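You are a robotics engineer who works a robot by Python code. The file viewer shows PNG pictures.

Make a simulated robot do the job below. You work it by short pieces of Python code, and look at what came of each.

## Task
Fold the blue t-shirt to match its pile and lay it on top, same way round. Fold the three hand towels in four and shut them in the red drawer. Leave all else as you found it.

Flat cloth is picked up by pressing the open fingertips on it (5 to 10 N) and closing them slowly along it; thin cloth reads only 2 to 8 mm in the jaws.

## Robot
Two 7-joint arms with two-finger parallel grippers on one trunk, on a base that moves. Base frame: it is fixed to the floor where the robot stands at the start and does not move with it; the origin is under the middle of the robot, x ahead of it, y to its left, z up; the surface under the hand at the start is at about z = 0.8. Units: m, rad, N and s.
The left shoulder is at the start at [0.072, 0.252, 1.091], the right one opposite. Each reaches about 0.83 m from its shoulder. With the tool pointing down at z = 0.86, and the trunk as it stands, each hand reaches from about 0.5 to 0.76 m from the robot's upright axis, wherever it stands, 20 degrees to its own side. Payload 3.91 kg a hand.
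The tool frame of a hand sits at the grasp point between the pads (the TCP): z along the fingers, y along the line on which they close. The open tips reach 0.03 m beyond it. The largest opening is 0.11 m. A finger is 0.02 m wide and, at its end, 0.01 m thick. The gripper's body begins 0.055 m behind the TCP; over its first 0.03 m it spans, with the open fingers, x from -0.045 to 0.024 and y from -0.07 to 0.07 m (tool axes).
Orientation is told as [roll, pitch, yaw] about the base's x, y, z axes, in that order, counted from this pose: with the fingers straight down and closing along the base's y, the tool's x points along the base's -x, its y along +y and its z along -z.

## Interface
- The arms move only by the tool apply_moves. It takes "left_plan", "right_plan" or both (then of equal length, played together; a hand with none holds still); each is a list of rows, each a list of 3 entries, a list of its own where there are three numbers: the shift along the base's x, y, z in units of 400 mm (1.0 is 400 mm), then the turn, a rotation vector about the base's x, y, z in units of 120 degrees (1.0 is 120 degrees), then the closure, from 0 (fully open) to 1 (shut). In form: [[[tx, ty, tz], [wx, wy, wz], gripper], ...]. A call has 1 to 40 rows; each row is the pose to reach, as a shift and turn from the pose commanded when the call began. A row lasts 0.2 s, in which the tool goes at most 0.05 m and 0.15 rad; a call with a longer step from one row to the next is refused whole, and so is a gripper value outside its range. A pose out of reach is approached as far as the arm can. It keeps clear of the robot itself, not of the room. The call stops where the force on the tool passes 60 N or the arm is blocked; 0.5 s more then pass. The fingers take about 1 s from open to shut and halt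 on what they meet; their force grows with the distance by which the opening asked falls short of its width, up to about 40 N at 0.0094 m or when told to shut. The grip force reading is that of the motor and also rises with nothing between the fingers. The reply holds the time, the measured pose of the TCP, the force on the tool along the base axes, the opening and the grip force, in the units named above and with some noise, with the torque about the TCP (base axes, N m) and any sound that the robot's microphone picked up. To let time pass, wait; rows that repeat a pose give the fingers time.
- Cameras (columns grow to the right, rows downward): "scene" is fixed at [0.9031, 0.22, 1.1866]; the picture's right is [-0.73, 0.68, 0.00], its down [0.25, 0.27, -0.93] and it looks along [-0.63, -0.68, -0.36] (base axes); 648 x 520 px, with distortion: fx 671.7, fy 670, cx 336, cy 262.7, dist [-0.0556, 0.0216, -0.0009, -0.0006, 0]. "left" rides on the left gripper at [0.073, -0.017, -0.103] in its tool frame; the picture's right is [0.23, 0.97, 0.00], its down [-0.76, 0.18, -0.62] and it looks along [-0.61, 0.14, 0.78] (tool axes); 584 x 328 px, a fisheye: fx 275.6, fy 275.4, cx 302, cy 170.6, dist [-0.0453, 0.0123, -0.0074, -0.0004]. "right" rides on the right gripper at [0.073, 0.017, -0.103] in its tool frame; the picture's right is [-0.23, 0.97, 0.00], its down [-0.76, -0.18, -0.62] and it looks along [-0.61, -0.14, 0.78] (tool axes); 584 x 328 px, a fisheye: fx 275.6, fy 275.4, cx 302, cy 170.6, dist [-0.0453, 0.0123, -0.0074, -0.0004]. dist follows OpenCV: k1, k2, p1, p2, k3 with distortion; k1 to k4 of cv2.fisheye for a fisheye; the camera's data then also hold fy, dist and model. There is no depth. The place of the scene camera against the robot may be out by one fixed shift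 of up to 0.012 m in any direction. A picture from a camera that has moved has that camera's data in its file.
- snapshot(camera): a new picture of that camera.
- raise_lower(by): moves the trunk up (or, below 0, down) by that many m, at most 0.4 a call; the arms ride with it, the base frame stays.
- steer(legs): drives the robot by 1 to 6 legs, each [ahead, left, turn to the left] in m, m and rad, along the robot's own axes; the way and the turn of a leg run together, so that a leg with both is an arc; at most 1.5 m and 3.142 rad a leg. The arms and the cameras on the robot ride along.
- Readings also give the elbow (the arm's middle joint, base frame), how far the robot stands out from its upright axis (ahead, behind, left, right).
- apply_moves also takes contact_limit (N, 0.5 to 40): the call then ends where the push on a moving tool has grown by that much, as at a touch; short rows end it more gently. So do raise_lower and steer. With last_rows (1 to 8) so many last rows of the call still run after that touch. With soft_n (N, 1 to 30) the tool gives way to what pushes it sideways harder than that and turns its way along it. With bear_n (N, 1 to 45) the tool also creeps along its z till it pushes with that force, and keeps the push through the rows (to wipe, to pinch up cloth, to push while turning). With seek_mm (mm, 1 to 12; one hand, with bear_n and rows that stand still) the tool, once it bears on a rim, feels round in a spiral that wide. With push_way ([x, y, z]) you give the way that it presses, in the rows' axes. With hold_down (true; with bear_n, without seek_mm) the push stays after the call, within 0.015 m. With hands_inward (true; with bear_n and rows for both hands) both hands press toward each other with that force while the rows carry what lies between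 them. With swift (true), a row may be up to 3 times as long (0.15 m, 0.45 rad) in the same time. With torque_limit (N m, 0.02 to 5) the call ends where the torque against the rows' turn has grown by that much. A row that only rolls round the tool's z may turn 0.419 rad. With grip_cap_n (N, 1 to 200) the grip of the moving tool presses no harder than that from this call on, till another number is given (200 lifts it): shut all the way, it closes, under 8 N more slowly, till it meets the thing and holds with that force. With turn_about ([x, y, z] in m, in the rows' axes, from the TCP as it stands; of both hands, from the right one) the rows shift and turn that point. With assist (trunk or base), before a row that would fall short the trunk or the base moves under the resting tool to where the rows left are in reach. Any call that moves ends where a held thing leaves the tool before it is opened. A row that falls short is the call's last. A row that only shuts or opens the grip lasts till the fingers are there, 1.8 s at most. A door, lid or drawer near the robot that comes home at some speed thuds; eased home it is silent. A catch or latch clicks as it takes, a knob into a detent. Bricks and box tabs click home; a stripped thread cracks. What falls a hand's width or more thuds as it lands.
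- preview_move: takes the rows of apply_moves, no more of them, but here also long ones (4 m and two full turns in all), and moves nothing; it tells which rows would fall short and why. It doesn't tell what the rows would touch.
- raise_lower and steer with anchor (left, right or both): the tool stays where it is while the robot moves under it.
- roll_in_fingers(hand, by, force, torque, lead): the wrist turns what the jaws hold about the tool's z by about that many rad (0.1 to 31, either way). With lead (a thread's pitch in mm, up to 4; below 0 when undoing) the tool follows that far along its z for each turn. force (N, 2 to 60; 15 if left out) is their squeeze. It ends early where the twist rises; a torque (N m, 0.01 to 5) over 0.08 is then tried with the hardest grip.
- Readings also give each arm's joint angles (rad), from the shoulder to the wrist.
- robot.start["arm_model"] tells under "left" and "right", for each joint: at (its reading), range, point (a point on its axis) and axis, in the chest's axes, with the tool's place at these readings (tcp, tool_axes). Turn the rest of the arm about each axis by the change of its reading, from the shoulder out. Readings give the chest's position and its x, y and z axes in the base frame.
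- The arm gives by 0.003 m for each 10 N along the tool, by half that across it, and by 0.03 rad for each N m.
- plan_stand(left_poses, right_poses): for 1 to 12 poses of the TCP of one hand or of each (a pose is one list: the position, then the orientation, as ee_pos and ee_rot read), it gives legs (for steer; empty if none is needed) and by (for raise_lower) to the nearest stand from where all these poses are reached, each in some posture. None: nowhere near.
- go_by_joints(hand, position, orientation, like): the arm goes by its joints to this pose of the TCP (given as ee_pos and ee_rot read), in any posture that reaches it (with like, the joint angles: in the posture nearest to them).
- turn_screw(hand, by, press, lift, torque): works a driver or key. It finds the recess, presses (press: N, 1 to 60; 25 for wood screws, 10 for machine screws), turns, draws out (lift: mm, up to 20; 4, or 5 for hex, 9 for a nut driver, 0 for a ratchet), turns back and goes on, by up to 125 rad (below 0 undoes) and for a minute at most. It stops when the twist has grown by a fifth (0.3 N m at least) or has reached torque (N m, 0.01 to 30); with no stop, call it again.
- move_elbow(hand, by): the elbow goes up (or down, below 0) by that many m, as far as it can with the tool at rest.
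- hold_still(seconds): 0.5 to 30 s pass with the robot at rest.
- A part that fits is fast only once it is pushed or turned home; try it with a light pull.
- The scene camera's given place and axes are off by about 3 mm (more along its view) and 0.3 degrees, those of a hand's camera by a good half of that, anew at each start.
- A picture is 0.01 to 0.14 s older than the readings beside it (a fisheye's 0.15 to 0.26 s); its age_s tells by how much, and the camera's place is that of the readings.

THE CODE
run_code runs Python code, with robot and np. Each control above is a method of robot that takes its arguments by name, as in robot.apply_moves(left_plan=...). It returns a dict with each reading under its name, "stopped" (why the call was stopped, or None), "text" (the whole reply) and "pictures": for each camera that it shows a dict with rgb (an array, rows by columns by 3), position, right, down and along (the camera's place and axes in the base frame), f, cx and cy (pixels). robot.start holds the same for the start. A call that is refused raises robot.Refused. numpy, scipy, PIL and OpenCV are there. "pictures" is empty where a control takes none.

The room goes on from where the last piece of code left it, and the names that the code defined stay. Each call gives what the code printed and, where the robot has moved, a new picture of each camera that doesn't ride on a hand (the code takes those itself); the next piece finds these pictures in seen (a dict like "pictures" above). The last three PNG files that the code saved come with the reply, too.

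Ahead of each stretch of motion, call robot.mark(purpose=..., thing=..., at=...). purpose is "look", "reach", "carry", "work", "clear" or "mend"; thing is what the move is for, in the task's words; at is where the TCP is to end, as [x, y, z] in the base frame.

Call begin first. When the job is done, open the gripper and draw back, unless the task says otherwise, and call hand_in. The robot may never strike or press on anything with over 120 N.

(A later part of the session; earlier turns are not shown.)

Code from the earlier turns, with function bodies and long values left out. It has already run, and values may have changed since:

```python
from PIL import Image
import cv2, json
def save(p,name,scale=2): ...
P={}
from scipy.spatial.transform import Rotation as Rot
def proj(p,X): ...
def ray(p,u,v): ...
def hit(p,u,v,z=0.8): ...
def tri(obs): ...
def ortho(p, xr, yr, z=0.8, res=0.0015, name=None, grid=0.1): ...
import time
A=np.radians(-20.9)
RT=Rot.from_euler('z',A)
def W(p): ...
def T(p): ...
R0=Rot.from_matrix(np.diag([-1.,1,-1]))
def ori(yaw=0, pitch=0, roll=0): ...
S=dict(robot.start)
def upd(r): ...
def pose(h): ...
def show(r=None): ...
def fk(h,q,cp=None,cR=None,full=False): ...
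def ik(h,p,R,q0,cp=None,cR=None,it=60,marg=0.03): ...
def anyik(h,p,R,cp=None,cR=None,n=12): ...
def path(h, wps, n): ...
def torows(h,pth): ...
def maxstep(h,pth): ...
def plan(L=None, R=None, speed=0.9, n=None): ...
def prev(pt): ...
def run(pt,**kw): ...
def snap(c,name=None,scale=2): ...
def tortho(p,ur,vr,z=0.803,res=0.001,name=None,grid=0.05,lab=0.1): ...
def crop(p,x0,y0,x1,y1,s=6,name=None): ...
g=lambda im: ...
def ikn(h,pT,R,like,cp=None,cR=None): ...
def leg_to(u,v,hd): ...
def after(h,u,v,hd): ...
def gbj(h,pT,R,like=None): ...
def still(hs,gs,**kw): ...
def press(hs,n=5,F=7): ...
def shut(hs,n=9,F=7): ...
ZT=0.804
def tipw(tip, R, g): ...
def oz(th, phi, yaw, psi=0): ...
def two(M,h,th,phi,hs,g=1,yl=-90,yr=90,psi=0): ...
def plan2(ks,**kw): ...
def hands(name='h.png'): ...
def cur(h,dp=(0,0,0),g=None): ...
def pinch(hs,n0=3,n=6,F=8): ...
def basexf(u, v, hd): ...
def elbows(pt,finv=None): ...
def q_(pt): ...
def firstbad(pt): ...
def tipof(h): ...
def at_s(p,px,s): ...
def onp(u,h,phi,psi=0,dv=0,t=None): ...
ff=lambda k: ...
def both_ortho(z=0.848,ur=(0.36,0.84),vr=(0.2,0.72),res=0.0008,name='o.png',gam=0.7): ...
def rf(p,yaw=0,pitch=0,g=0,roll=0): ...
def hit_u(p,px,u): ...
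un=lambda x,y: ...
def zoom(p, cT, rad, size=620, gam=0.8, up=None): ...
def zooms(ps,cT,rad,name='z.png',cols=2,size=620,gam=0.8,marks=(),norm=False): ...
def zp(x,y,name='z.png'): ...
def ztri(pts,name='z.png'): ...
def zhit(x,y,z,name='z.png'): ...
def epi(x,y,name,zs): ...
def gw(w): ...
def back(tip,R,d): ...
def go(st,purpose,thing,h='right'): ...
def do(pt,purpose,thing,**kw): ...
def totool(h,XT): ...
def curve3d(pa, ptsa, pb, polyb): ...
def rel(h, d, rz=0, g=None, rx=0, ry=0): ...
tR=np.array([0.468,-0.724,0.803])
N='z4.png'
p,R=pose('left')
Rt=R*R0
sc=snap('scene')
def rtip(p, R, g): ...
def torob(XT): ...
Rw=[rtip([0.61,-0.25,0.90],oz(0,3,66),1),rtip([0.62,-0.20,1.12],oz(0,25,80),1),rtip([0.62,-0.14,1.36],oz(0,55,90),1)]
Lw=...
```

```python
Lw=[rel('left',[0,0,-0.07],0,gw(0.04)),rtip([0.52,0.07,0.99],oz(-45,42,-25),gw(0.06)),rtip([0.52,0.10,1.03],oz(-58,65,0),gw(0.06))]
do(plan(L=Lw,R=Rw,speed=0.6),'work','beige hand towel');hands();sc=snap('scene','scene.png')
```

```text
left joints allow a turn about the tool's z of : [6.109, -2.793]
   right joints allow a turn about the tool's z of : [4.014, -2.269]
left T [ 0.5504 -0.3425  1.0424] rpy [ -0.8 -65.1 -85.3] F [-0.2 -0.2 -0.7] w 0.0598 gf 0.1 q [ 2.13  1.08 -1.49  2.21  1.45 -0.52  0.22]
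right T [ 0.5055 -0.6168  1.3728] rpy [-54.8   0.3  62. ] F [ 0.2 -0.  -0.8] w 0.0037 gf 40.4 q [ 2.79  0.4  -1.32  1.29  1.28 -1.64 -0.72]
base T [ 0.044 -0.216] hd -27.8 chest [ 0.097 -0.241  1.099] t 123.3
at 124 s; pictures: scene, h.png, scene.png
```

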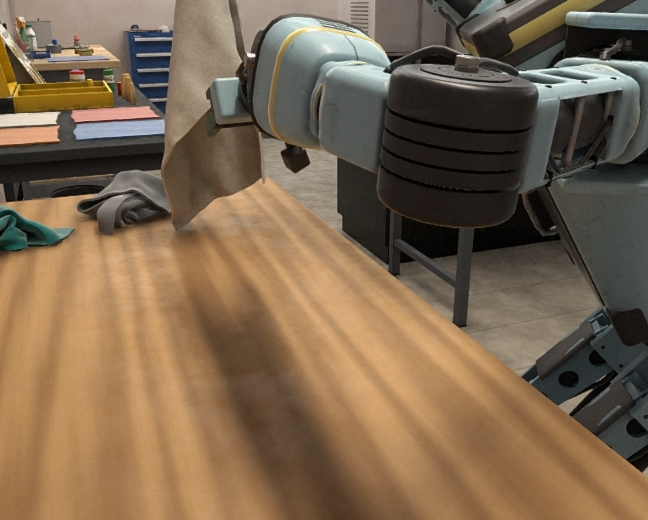

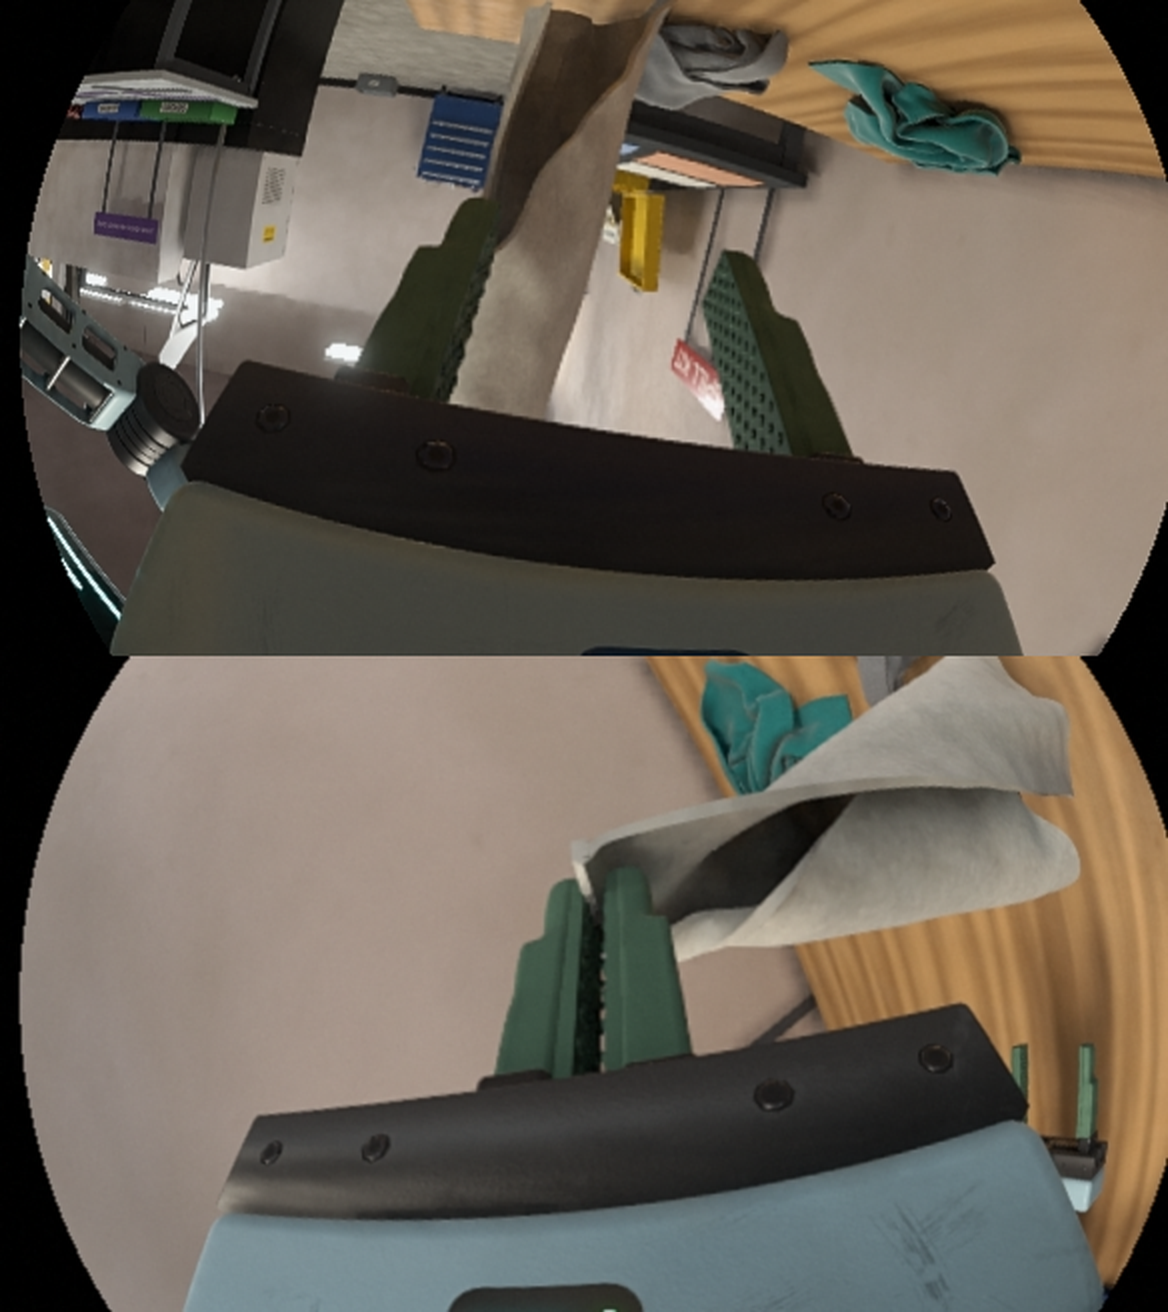

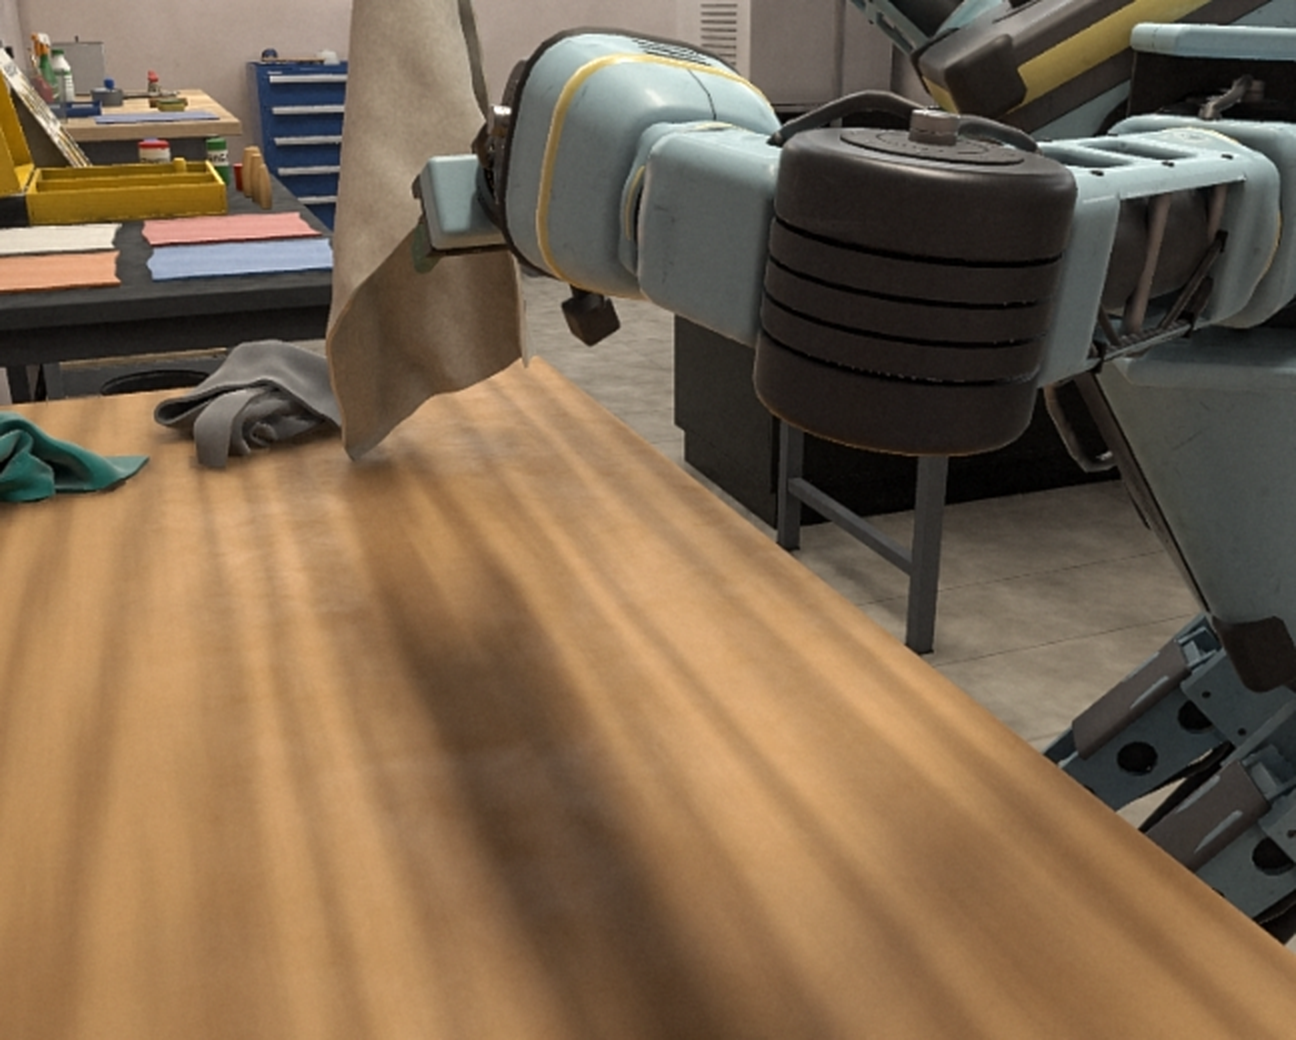

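```python
zooms([sc,P['left']],[0.52,-0.62,1.05],0.25,'z.png',size=680,norm=True)
Image.fromarray(g(crop(P['right'],270,0,560,170,4))).save('c.png')
print(T(P['right']['position']),T(P['left']['position']),tipof('right'))
```

```text
[ 0.38829105 -0.63560157  1.4188    ] [ 0.52559305 -0.22008135  1.0206    ] [ 0.52710805 -0.62843852  1.35549645]
at 124 s; pictures: z.png, c.png
```

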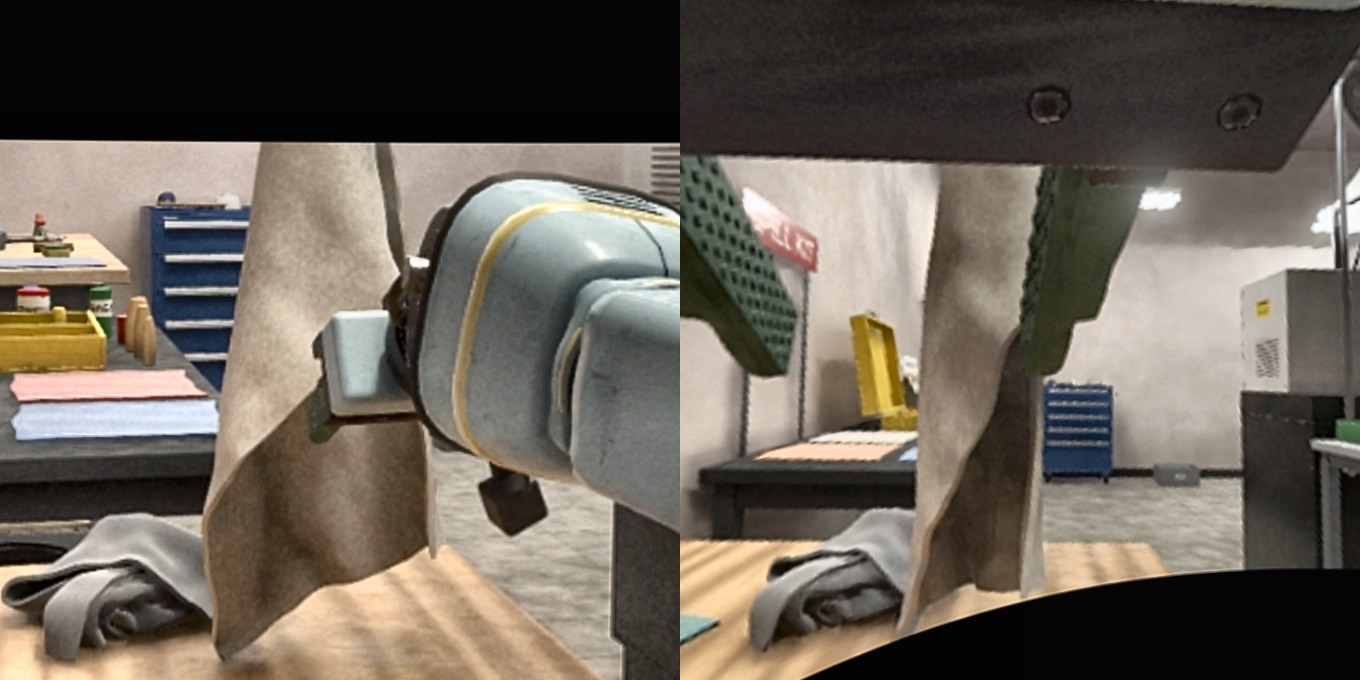

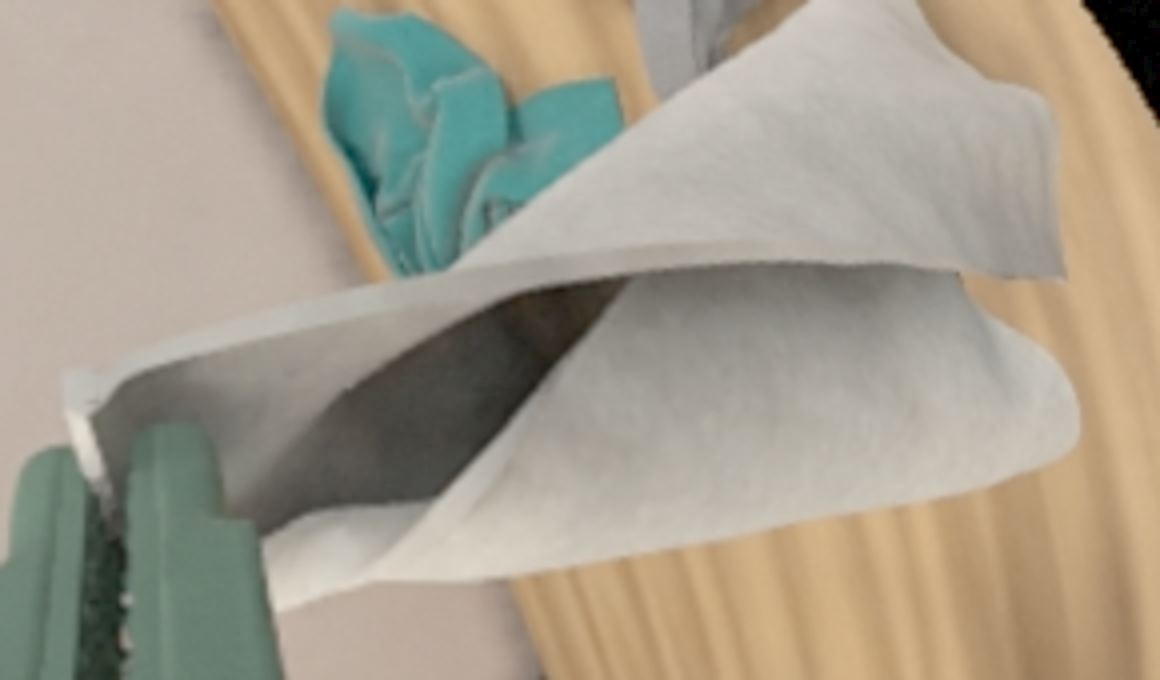

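```python
zooms([sc,P['left'],P['right']],[0.46,-0.62,0.93],0.10,'z.png',size=620,norm=True)
X,e=tri([(sc,264,182),(P['right'],536,69),(P['left'],274,2)]);print(T(X).round(3),e)
X,e=tri([(sc,176,229),(P['left'],334,1)]);print('low',T(X).round(3),e)
```

```text
[ 0.501 -0.532  0.906] [0.0306, 0.0144, 0.0186]
low [ 0.609 -0.652  0.815] [0.011, 0.011]
at 124 s; pictures: z.png
```

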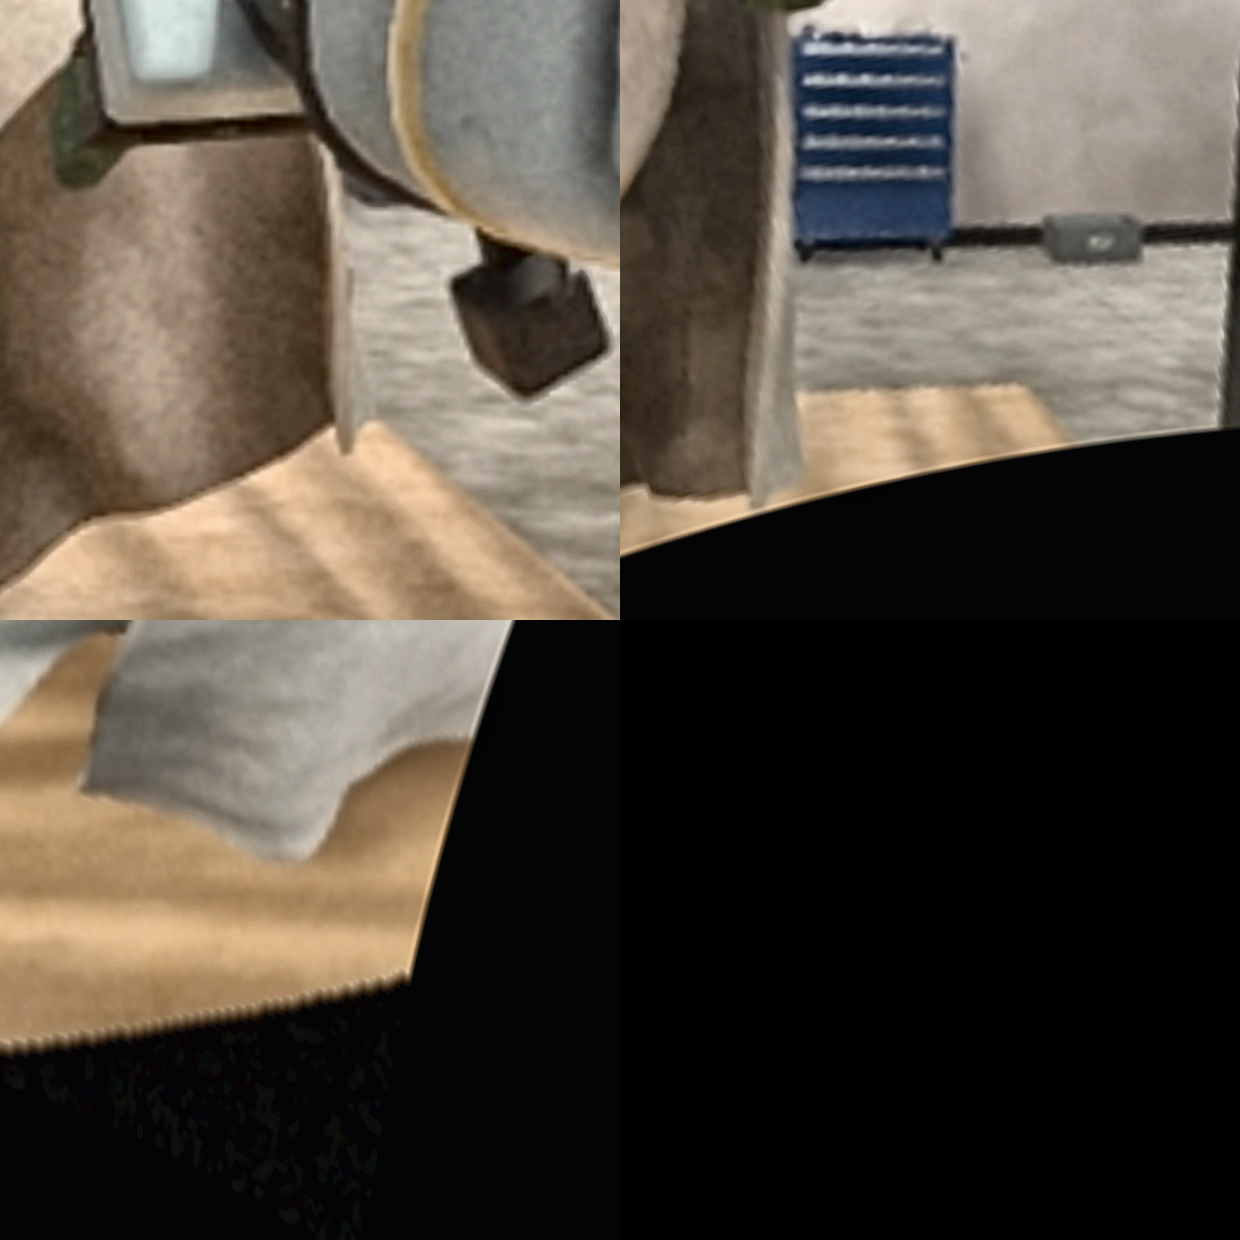

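```python
time.sleep(2.5)
def snap3():
    return snap('scene'),snap('left'),snap('right')
sc,pl,pr=snap3()
zooms([sc,pl,pr],[0.50,-0.62,0.95],0.16,'z.png',size=620,norm=True)
```

```text
at 127 s; pictures: z.png
```

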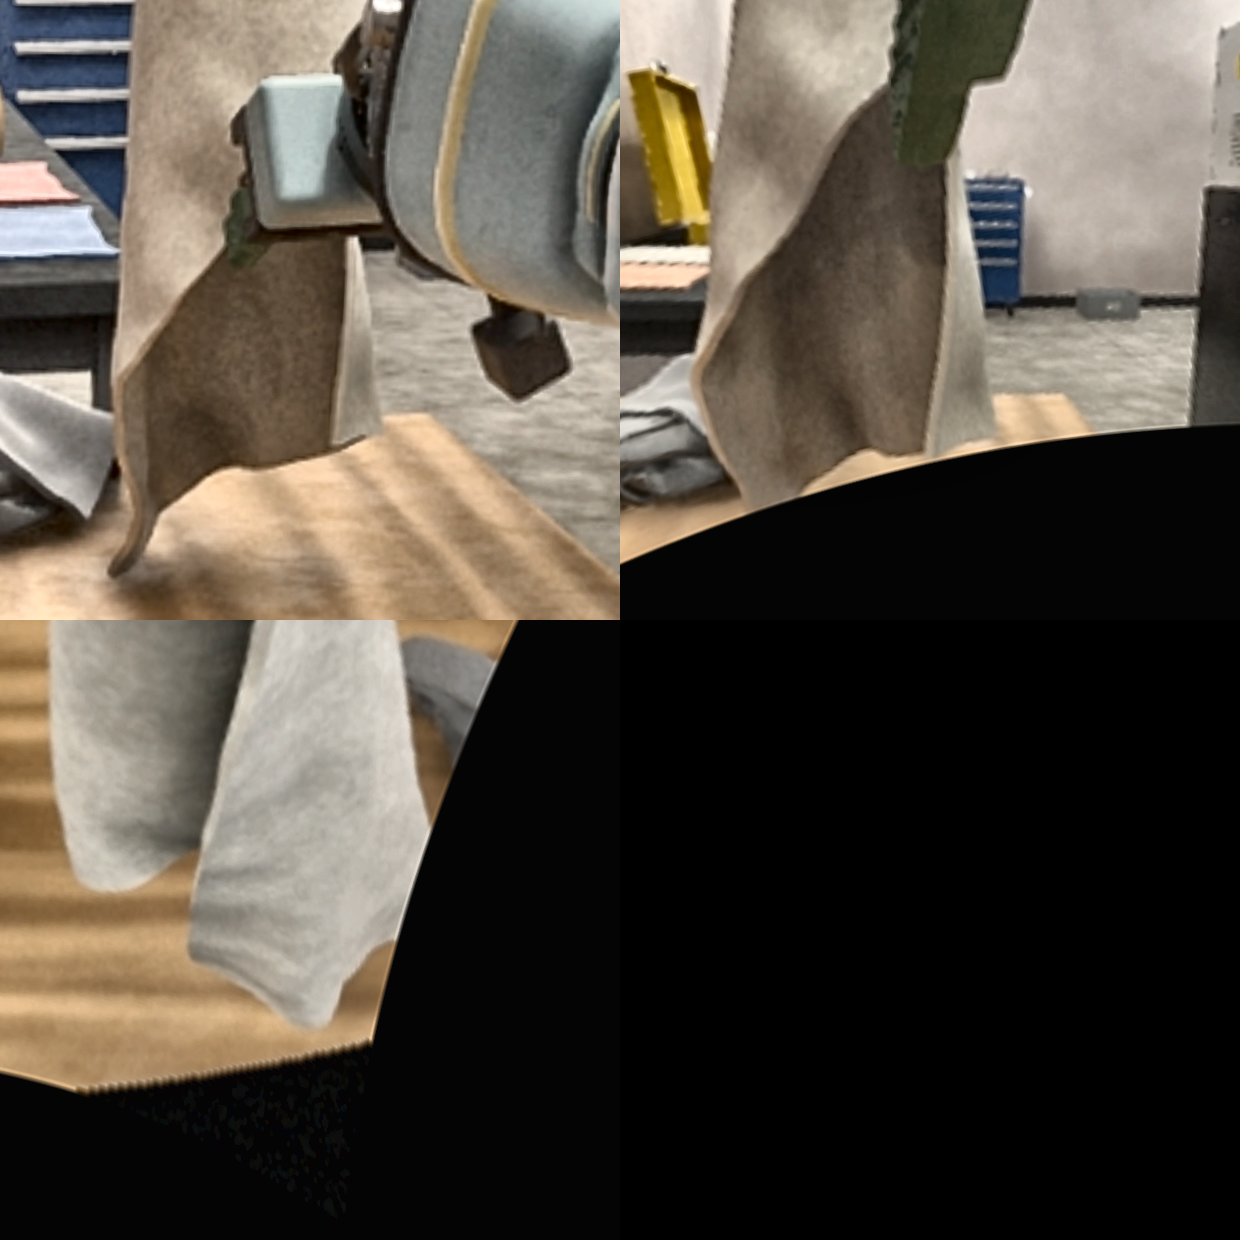

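```python
D,e=ztri([(334,447),(927,458),(190,952)]);print('D',D,e,ztri([(334,447),(190,952)]),ztri([(927,458),(190,952)]))
print('bend',ztri([(383,432),(995,437),(320,1026)]))
def zcurve(pts,poly,name='z.png'):
    a=[zp(x,y,name) for x,y in pts];b=[zp(x,y,name) for x,y in poly]
    return curve3d(a[0][0],[x[1:] for x in a],b[0][0],[x[1:] for x in b])
for o in zcurve([(337,400),(341,330),(347,250)],[(190,952),(203,840),(222,750),(245,680),(254,622)]):print(o)
print('tip',zhit(110,574,0.804))
```

```text
D [ 0.5033 -0.5496  0.8951] [0.0007, 0.0024, 0.003] (array([ 0.5022, -0.5495,  0.8946]), [0.0018, 0.0018]) (array([ 0.503 , -0.5495,  0.8954]), [0.0027, 0.0027])
bend (array([ 0.4609, -0.6238,  0.8801]), [0.0021, 0.0036, 0.0018])
(array([ 0.5016, -0.5533,  0.9177]), np.float64(0.2))
(array([ 0.4982, -0.5592,  0.9516]), np.float64(0.1))
(array([ 0.4937, -0.5657,  0.9902]), np.float64(0.2))
tip [ 0.6015 -0.654   0.804 ]
at 127 s; pictures: none, as the robot has not moved
```

```python
hdg=-119;dirn=np.array([np.cos(np.radians(hdg)),np.sin(np.radians(hdg)),0])
tg=D+0.026*dirn+np.array([-0.002,-0.003,0.016])
oL=oz(hdg,72,0)
Lw=[tipw(back(tg,oL,0.12),oL,gw(0.05)),tipw(back(tg,oL,0.06),oL,gw(0.05))]
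print(firstbad(plan(L=Lw+[tipw(tg,oL,gw(0.05))])))
if do(plan(L=Lw,speed=0.8),'reach','beige hand towel'):
    sc,pl,pr=snap3();save(pl,'left.png');zooms([sc,pl,pr],D,0.08,'z.png',size=450,cols=3,marks=[D,tg])
```

```text
ok
   left joints allow a turn about the tool's z of : [2.094, -4.363]
left T [ 0.529  -0.5007  0.9391] rpy [   0.2  -71.9 -119. ] F [ 0.1 -0.1 -0.6] w 0.0499 gf 0.1 q [ 1.73  0.49 -1.28  1.51  2.23 -0.75 -1.08]
right T [ 0.5054 -0.6163  1.3734] rpy [-54.8   0.3  62. ] F [ 0.3  0.2 -0.8] w 0.0037 gf 39.6 q [ 2.79  0.4  -1.32  1.29  1.28 -1.64 -0.72]
base T [ 0.044 -0.215] hd -27.8 chest [ 0.097 -0.241  1.099] t 132.6
at 133 s; pictures: scene, left.png, z.png
```

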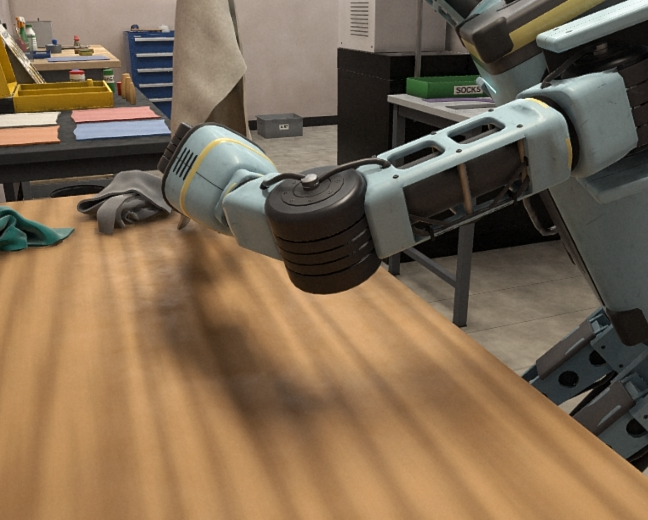

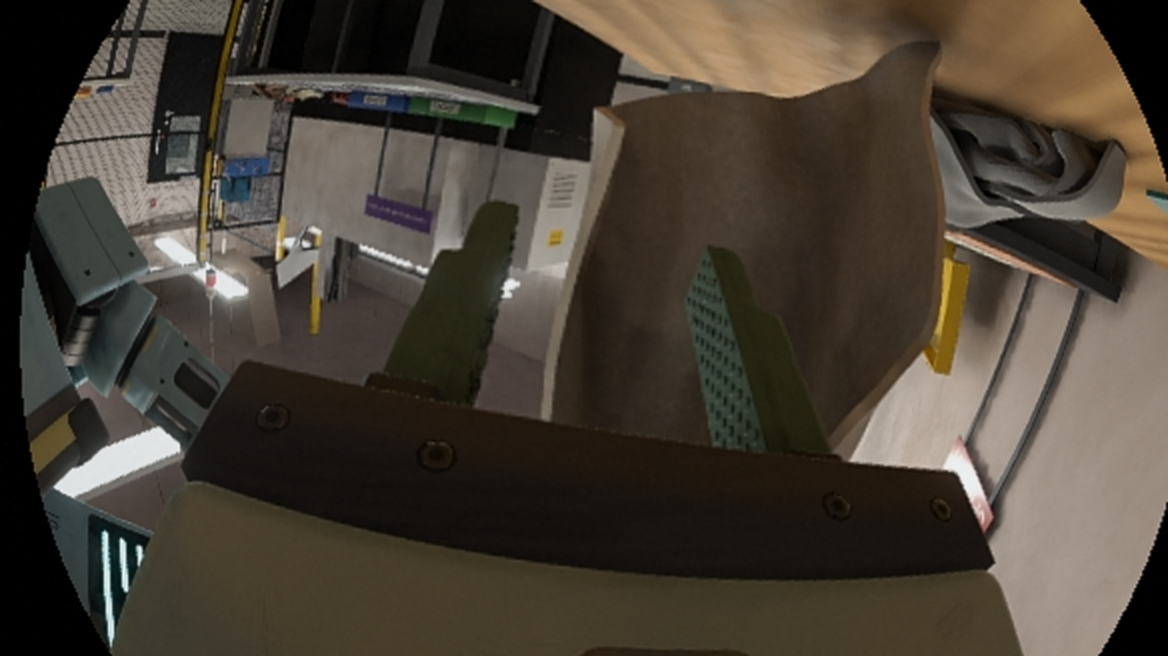

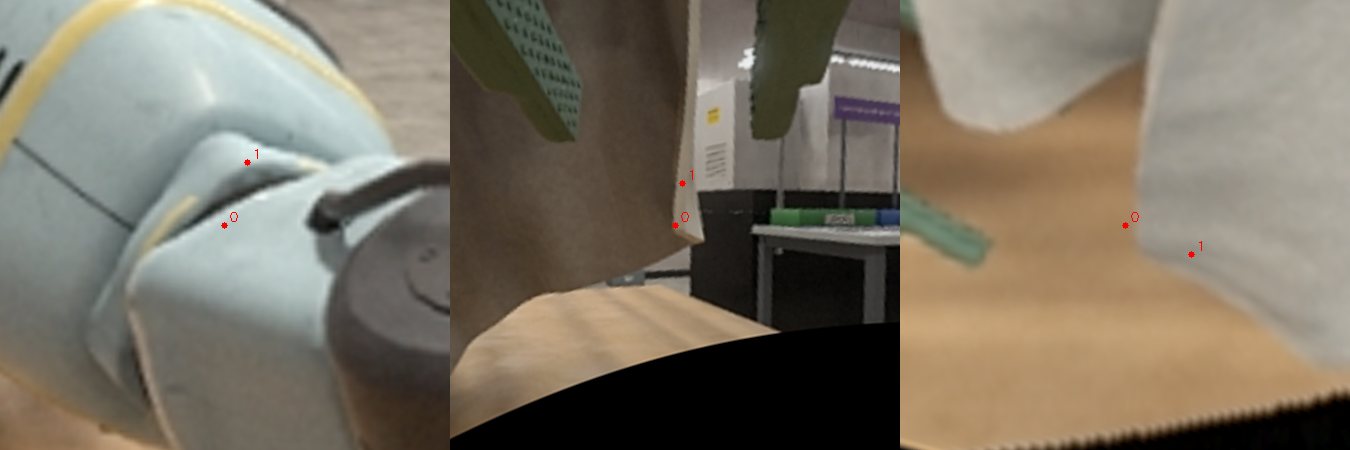

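```python
print(T(S['left_elbow']))
tg2=tg+0.004*dirn
do(plan(L=[tipw(back(tg2,oL,0.02),oL,gw(0.04)),tipw(tg2,oL,gw(0.03))],n=[2,2]),'reach','beige hand towel')
still(('left',),{'left':[1,1]})
hands()
```

```text
[ 0.54626464 -0.04295274  0.9831    ]
   left joints allow a turn about the tool's z of : [2.094, -4.363]
left T [ 0.5019 -0.5537  0.9199] rpy [-1.000e-01 -7.190e+01 -1.189e+02] F [ 0.2 -0.  -0.6] w 0.0299 gf 0.0 q [ 1.72  0.34 -1.32  1.4   2.19 -0.68 -1.07]
right T [ 0.5053 -0.6168  1.3732] rpy [-54.7   0.3  62. ] F [ 0.2  0.2 -1. ] w 0.0037 gf 40.0 q [ 2.79  0.4  -1.32  1.29  1.28 -1.64 -0.72]
base T [ 0.044 -0.216] hd -27.8 chest [ 0.097 -0.241  1.099] t 135.8
   left_mean force : [0.03, -0.2, -0.56]
   right_mean force : [0.18, 0.04, -1.01]
   left joints allow a turn about the tool's z of : [2.094, -4.363]
left T [ 0.502  -0.5536  0.9198] rpy [  -0.2  -71.9 -118.8] F [ 0.2 -0.2 -0.6] w 0.0028 gf 40.1 q [ 1.72  0.34 -1.32  1.4   2.19 -0.68 -1.07]
right T [ 0.5054 -0.6168  1.3732] rpy [-54.7   0.3  62. ] F [ 0.1  0.1 -1.1] w 0.0037 gf 39.8 q [ 2.79  0.4  -1.32  1.29  1.28 -1.64 -0.72]
base T [ 0.044 -0.216] hd -27.8 chest [ 0.097 -0.241  1.099] t 136.8
at 137 s; pictures: scene, h.png
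```

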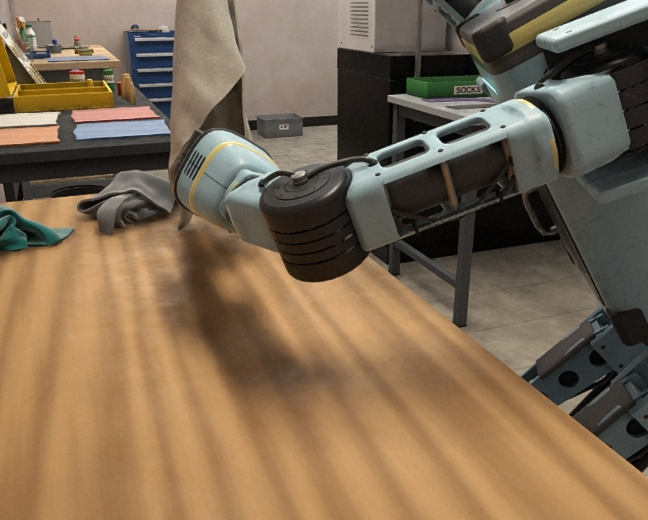

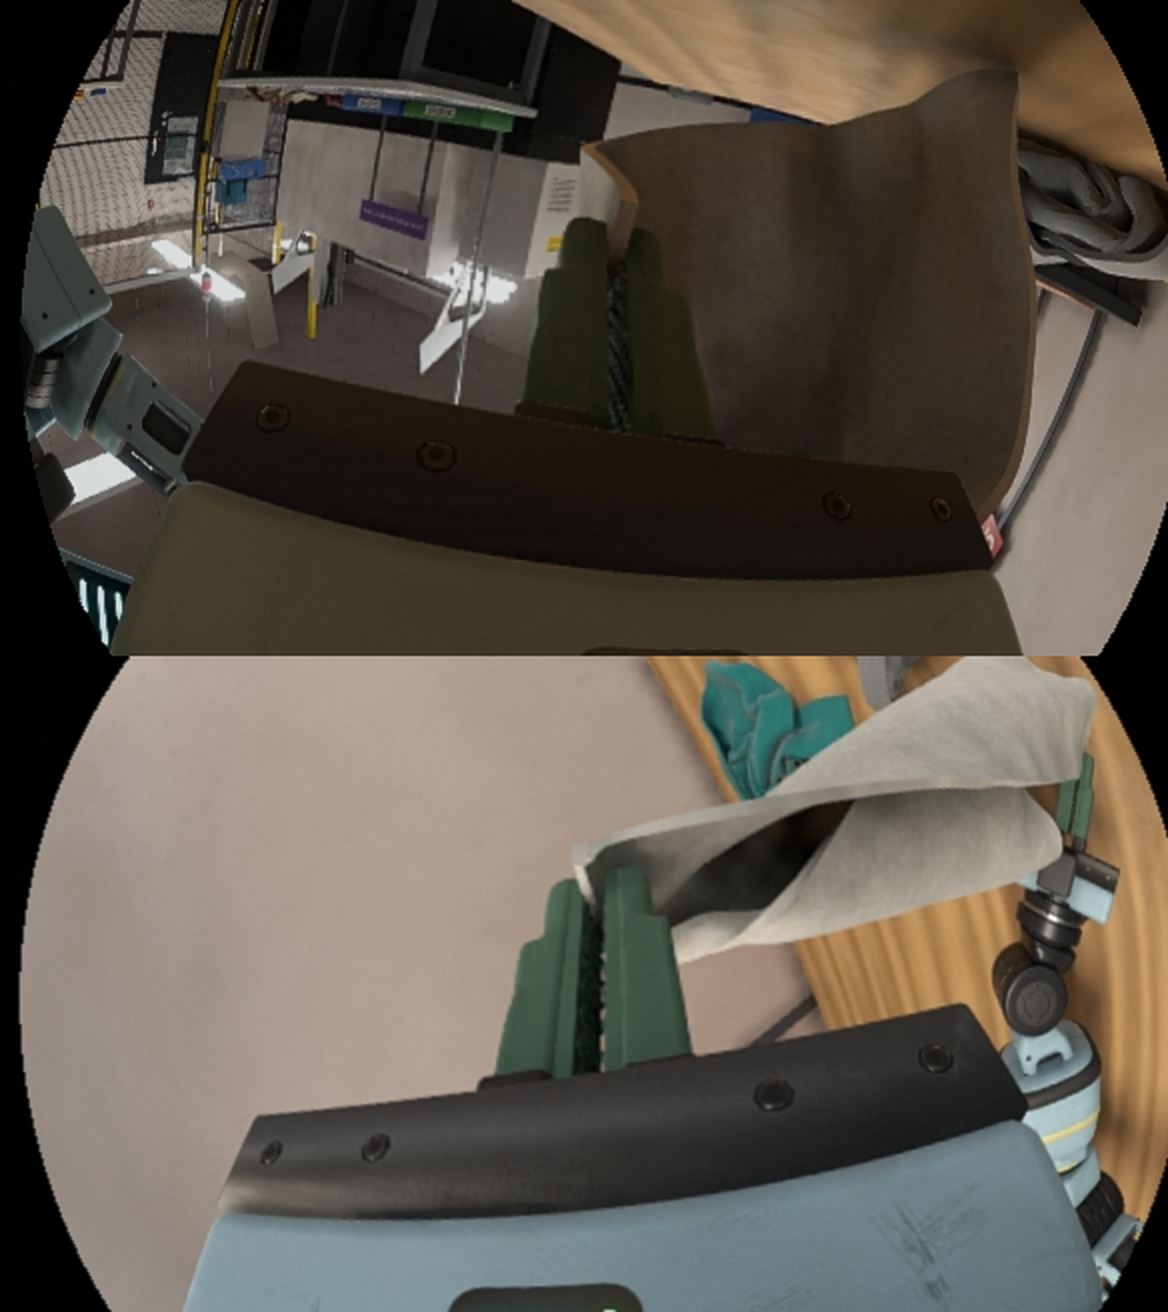

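```python
class Lay:
    def __init__(s,M,th,hs,yl=-90,yr=90,psl=0,psr=0):
        s.M=np.array(M,float);s.th=th;s.hs=hs;s.yl=yl;s.yr=yr;s.psl=psl;s.psr=psr
        s.c=np.array([np.cos(np.radians(th)),np.sin(np.radians(th))]);s.l=np.array([-s.c[1],s.c[0]])
    def k(s,d,h,phi,g=1,t=0,ps=None):
        dl,dr=(d,d) if np.isscalar(d) else d; pl_,pr_=(phi,phi) if np.isscalar(phi) else phi
        hl,hr=(h,h) if np.isscalar(h) else h; tl_,tr_=(t,t) if np.isscalar(t) else t
        a,b=(s.psl,s.psr) if ps is None else ps
        return (tipw(np.r_[s.M+dl*s.c+(s.hs+tl_)*s.l,ZT+hl],oz(s.th,pl_,s.yl,-a),g),tipw(np.r_[s.M+dr*s.c+(tr_-s.hs)*s.l,ZT+hr],oz(s.th,pr_,s.yr,b),g))
    def loc(s,X): d=np.asarray(X)[:2]-s.M;return np.array([d@s.c,d@s.l]).round(4)
ly=Lay((0.55,-0.34),-15,0.224,yr=-90,psl=0,psr=30)
sp=[(rtip([0.55,0.03,1.00],oz(3,8,-90,-52),1),rtip([0.61,-0.19,1.365],oz(3,52,35,5),1)),
    (rtip([0.51,0.18,1.10],oz(8,18,-90,-25),1),rtip([0.59,-0.19,1.29],oz(8,42,-35,18),1)),
    ly.k(-0.06,0.335,25)]
z1=[ly.k(-0.045,0.275,22),ly.k(0.03,0.225,25),ly.k(0.14,0.15,30)]
z2=[ly.k(0.12,0.125,28),ly.k(0.06,0.075,25),ly.k(0.0,0.025,22)]
print(firstbad(plan2(sp)),firstbad(plan2(sp+z1+z2)))
def tipdist(pt): 
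    t=lambda x:x[0]+0.03*(x[1]*R0).apply([0,0,1.]);return np.array([np.linalg.norm(t(a)-t(b)) for a,b in zip(pt['left'],pt['right'])]).round(3)
print(tipdist(plan2(sp)))
```

```text
ok ok
[0.443 0.438 0.434 0.432 0.43  0.43  0.43  0.429 0.427 0.424 0.421 0.418
 0.416 0.415 0.417 0.42  0.425 0.43  0.434 0.436 0.438 0.439 0.441 0.444
 0.448]
at 137 s; pictures: scene
```

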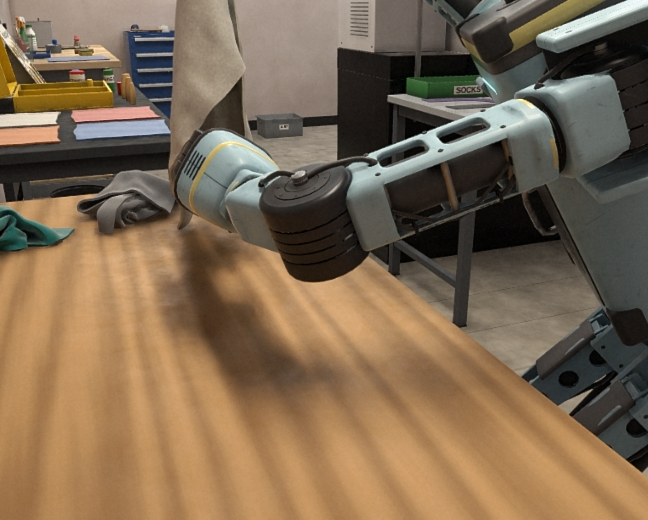

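```python
do(plan2(sp,speed=0.85),'work','beige hand towel')
time.sleep(2.5);hands();sc=snap('scene','scene.png')
```

```text
left joints allow a turn about the tool's z of : [2.618, -3.316]
   right joints allow a turn about the tool's z of : [0.524, -5.411]
left T [ 0.5378 -0.1056  1.1661] rpy [ 2.460e+01  1.000e-01 -1.054e+02] F [-0.6 -1.1 -0.5] w 0.0028 gf 39.7 q [ 2.74  1.19 -1.36  2.2   1.84 -1.93 -0.33]
right T [ 0.4207 -0.5529  1.1633] rpy [ 28.4  26.8 -91. ] F [ 0.6  0.7 -0.5] w 0.0037 gf 39.9 q [ 2.25  0.77 -1.05  1.87  1.86 -1.46  2.44]
base T [ 0.044 -0.216] hd -27.8 chest [ 0.097 -0.241  1.099] t 143.1
at 145 s; pictures: scene, h.png, scene.png
```

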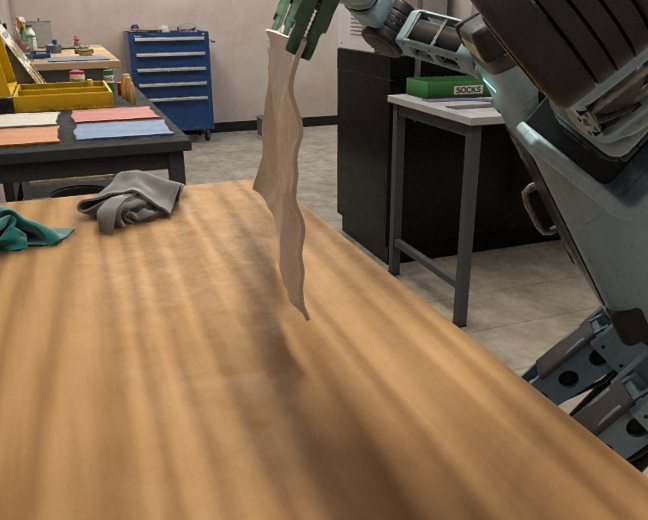

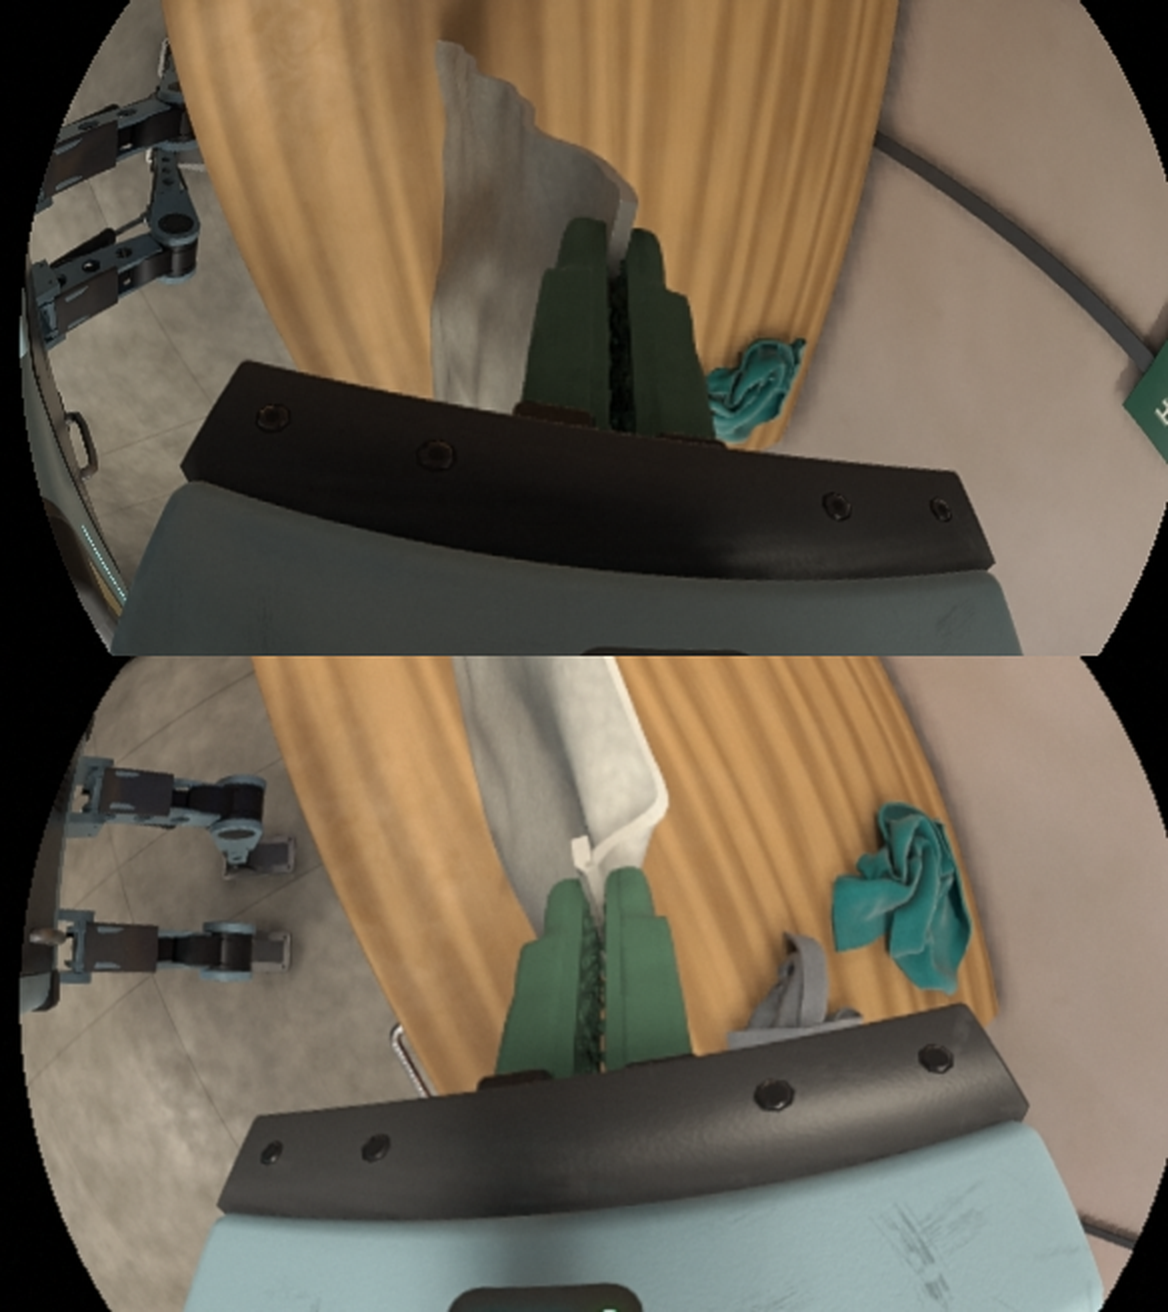

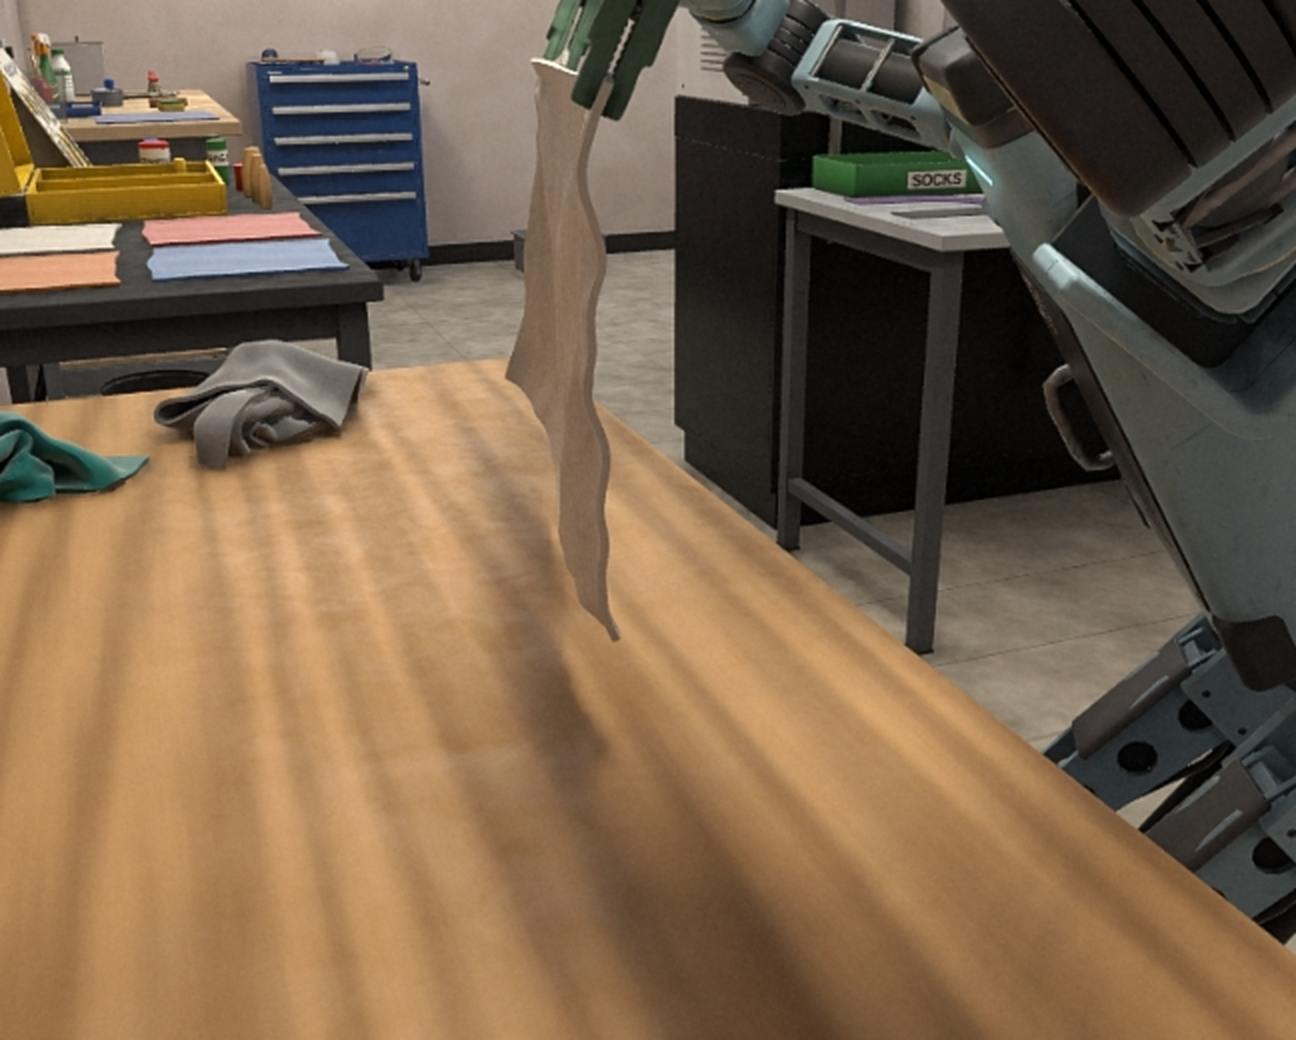

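```python
X,e=tri([(sc,309,320),(P['left'],219,20)]);X=T(X);print(X.round(3),e,ly.loc(X))
print(tipof('left'),ly.loc(tipof('left')),tipof('right'),ly.loc(tipof('right')))
for z in(0.85,0.86,0.87,0.88):X=T(hit(sc,253,188,z));print(z,ly.loc(X))
print('handle',[T(hit(P['right'],197,186,z)).round(3) for z in(0.68,0.7,0.72)])
```

```text
[ 0.547 -0.098  0.862] [0.001, 0.001] [-0.0655  0.2333]
[ 0.54980364 -0.10886726  1.13881859] [-0.06    0.2232] [ 0.4352014  -0.54123981  1.1397523 ] [-0.0588 -0.2241]
0.85 [-0.0081 -0.3854]
0.86 [-0.0083 -0.3474]
0.87 [-0.0086 -0.3094]
0.88 [-0.0088 -0.2714]
handle [array([ 0.316, -0.579,  0.68 ]), array([ 0.318, -0.577,  0.7  ]), array([ 0.321, -0.576,  0.72 ])]
at 145 s; pictures: none, as the robot has not moved
```

```python
z1=[ly.k(-0.055,0.275,22),ly.k(0.0,0.235,24),ly.k(0.08,0.20,28),ly.k(0.145,0.15,30)]
do(plan2(z1,speed=0.5),'work','beige hand towel')
sc,pl,pr=snap3();hands()
def lortho(ly,ps,sr,lr,z=0.806,res=0.0008,name='o.png',vert=True):
    ims=[]
    for p in ps:
        ss=np.arange(sr[1],sr[0],-res);ls=np.arange(lr[1],lr[0],-res)
        X=ly.M+ss[:,None,None]*ly.c+ls[None,:,None]*ly.l;X=np.concatenate([X,np.full(X.shape[:2]+(1,),z)],-1)
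        uv=proj(p,X@RT.as_matrix().T).astype(np.float32);im=cv2.remap(p['rgb'],uv[...,0],uv[...,1],cv2.INTER_CUBIC);ov=im.copy()
        gs=np.arange(np.ceil(sr[0]/.05-1e-6),sr[1]/.05)*.05;gl=np.arange(np.ceil(lr[0]/.05-1e-6),lr[1]/.05)*.05
        for x in gs:i=int(round((sr[1]-x)/res));cv2.line(ov,(0,i),(im.shape[1],i),(255,255,0),1)
        for y in gl:j=int(round((lr[1]-y)/res));cv2.line(ov,(j,0),(j,im.shape[0]),(255,255,0),1)
        im=cv2.addWeighted(ov,.22,im,.78,0)
        for x in gs:cv2.putText(im,'%.2f'%x,(2,int((sr[1]-x)/res)-2),0,.4,(255,255,255),1,cv2.LINE_AA)
        for y in gl:cv2.putText(im,'%.2f'%y,(int((lr[1]-y)/res)+2,12),0,.4,(255,255,255),1,cv2.LINE_AA)
        ims.append(im)
    Image.fromarray(np.vstack(ims) if vert else np.hstack(ims)).save(name)
lortho(ly,[sc,pl,pr],(-0.1,0.22),(-0.35,0.35),res=0.0007)
```

```text
left joints allow a turn about the tool's z of : [2.443, -3.665]
   right joints allow a turn about the tool's z of : [1.047, -4.887]
left T [ 0.7334 -0.1576  0.9799] rpy [  30.2   -0.4 -104.6] F [-0.6 -0.8 -0.2] w 0.0028 gf 40.5 q [ 2.3   1.11 -1.65  1.87  1.24 -1.34 -0.55]
right T [ 0.6146 -0.6051  0.9763] rpy [ 33.2  25.7 -89. ] F [ 0.3  0.6 -0.6] w 0.0037 gf 40.1 q [ 1.96  0.45 -1.22  1.24  1.6  -1.13  1.92]
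base T [ 0.044 -0.215] hd -27.8 chest [ 0.097 -0.241  1.099] t 148.4
at 149 s; pictures: scene, h.png, o.png
```

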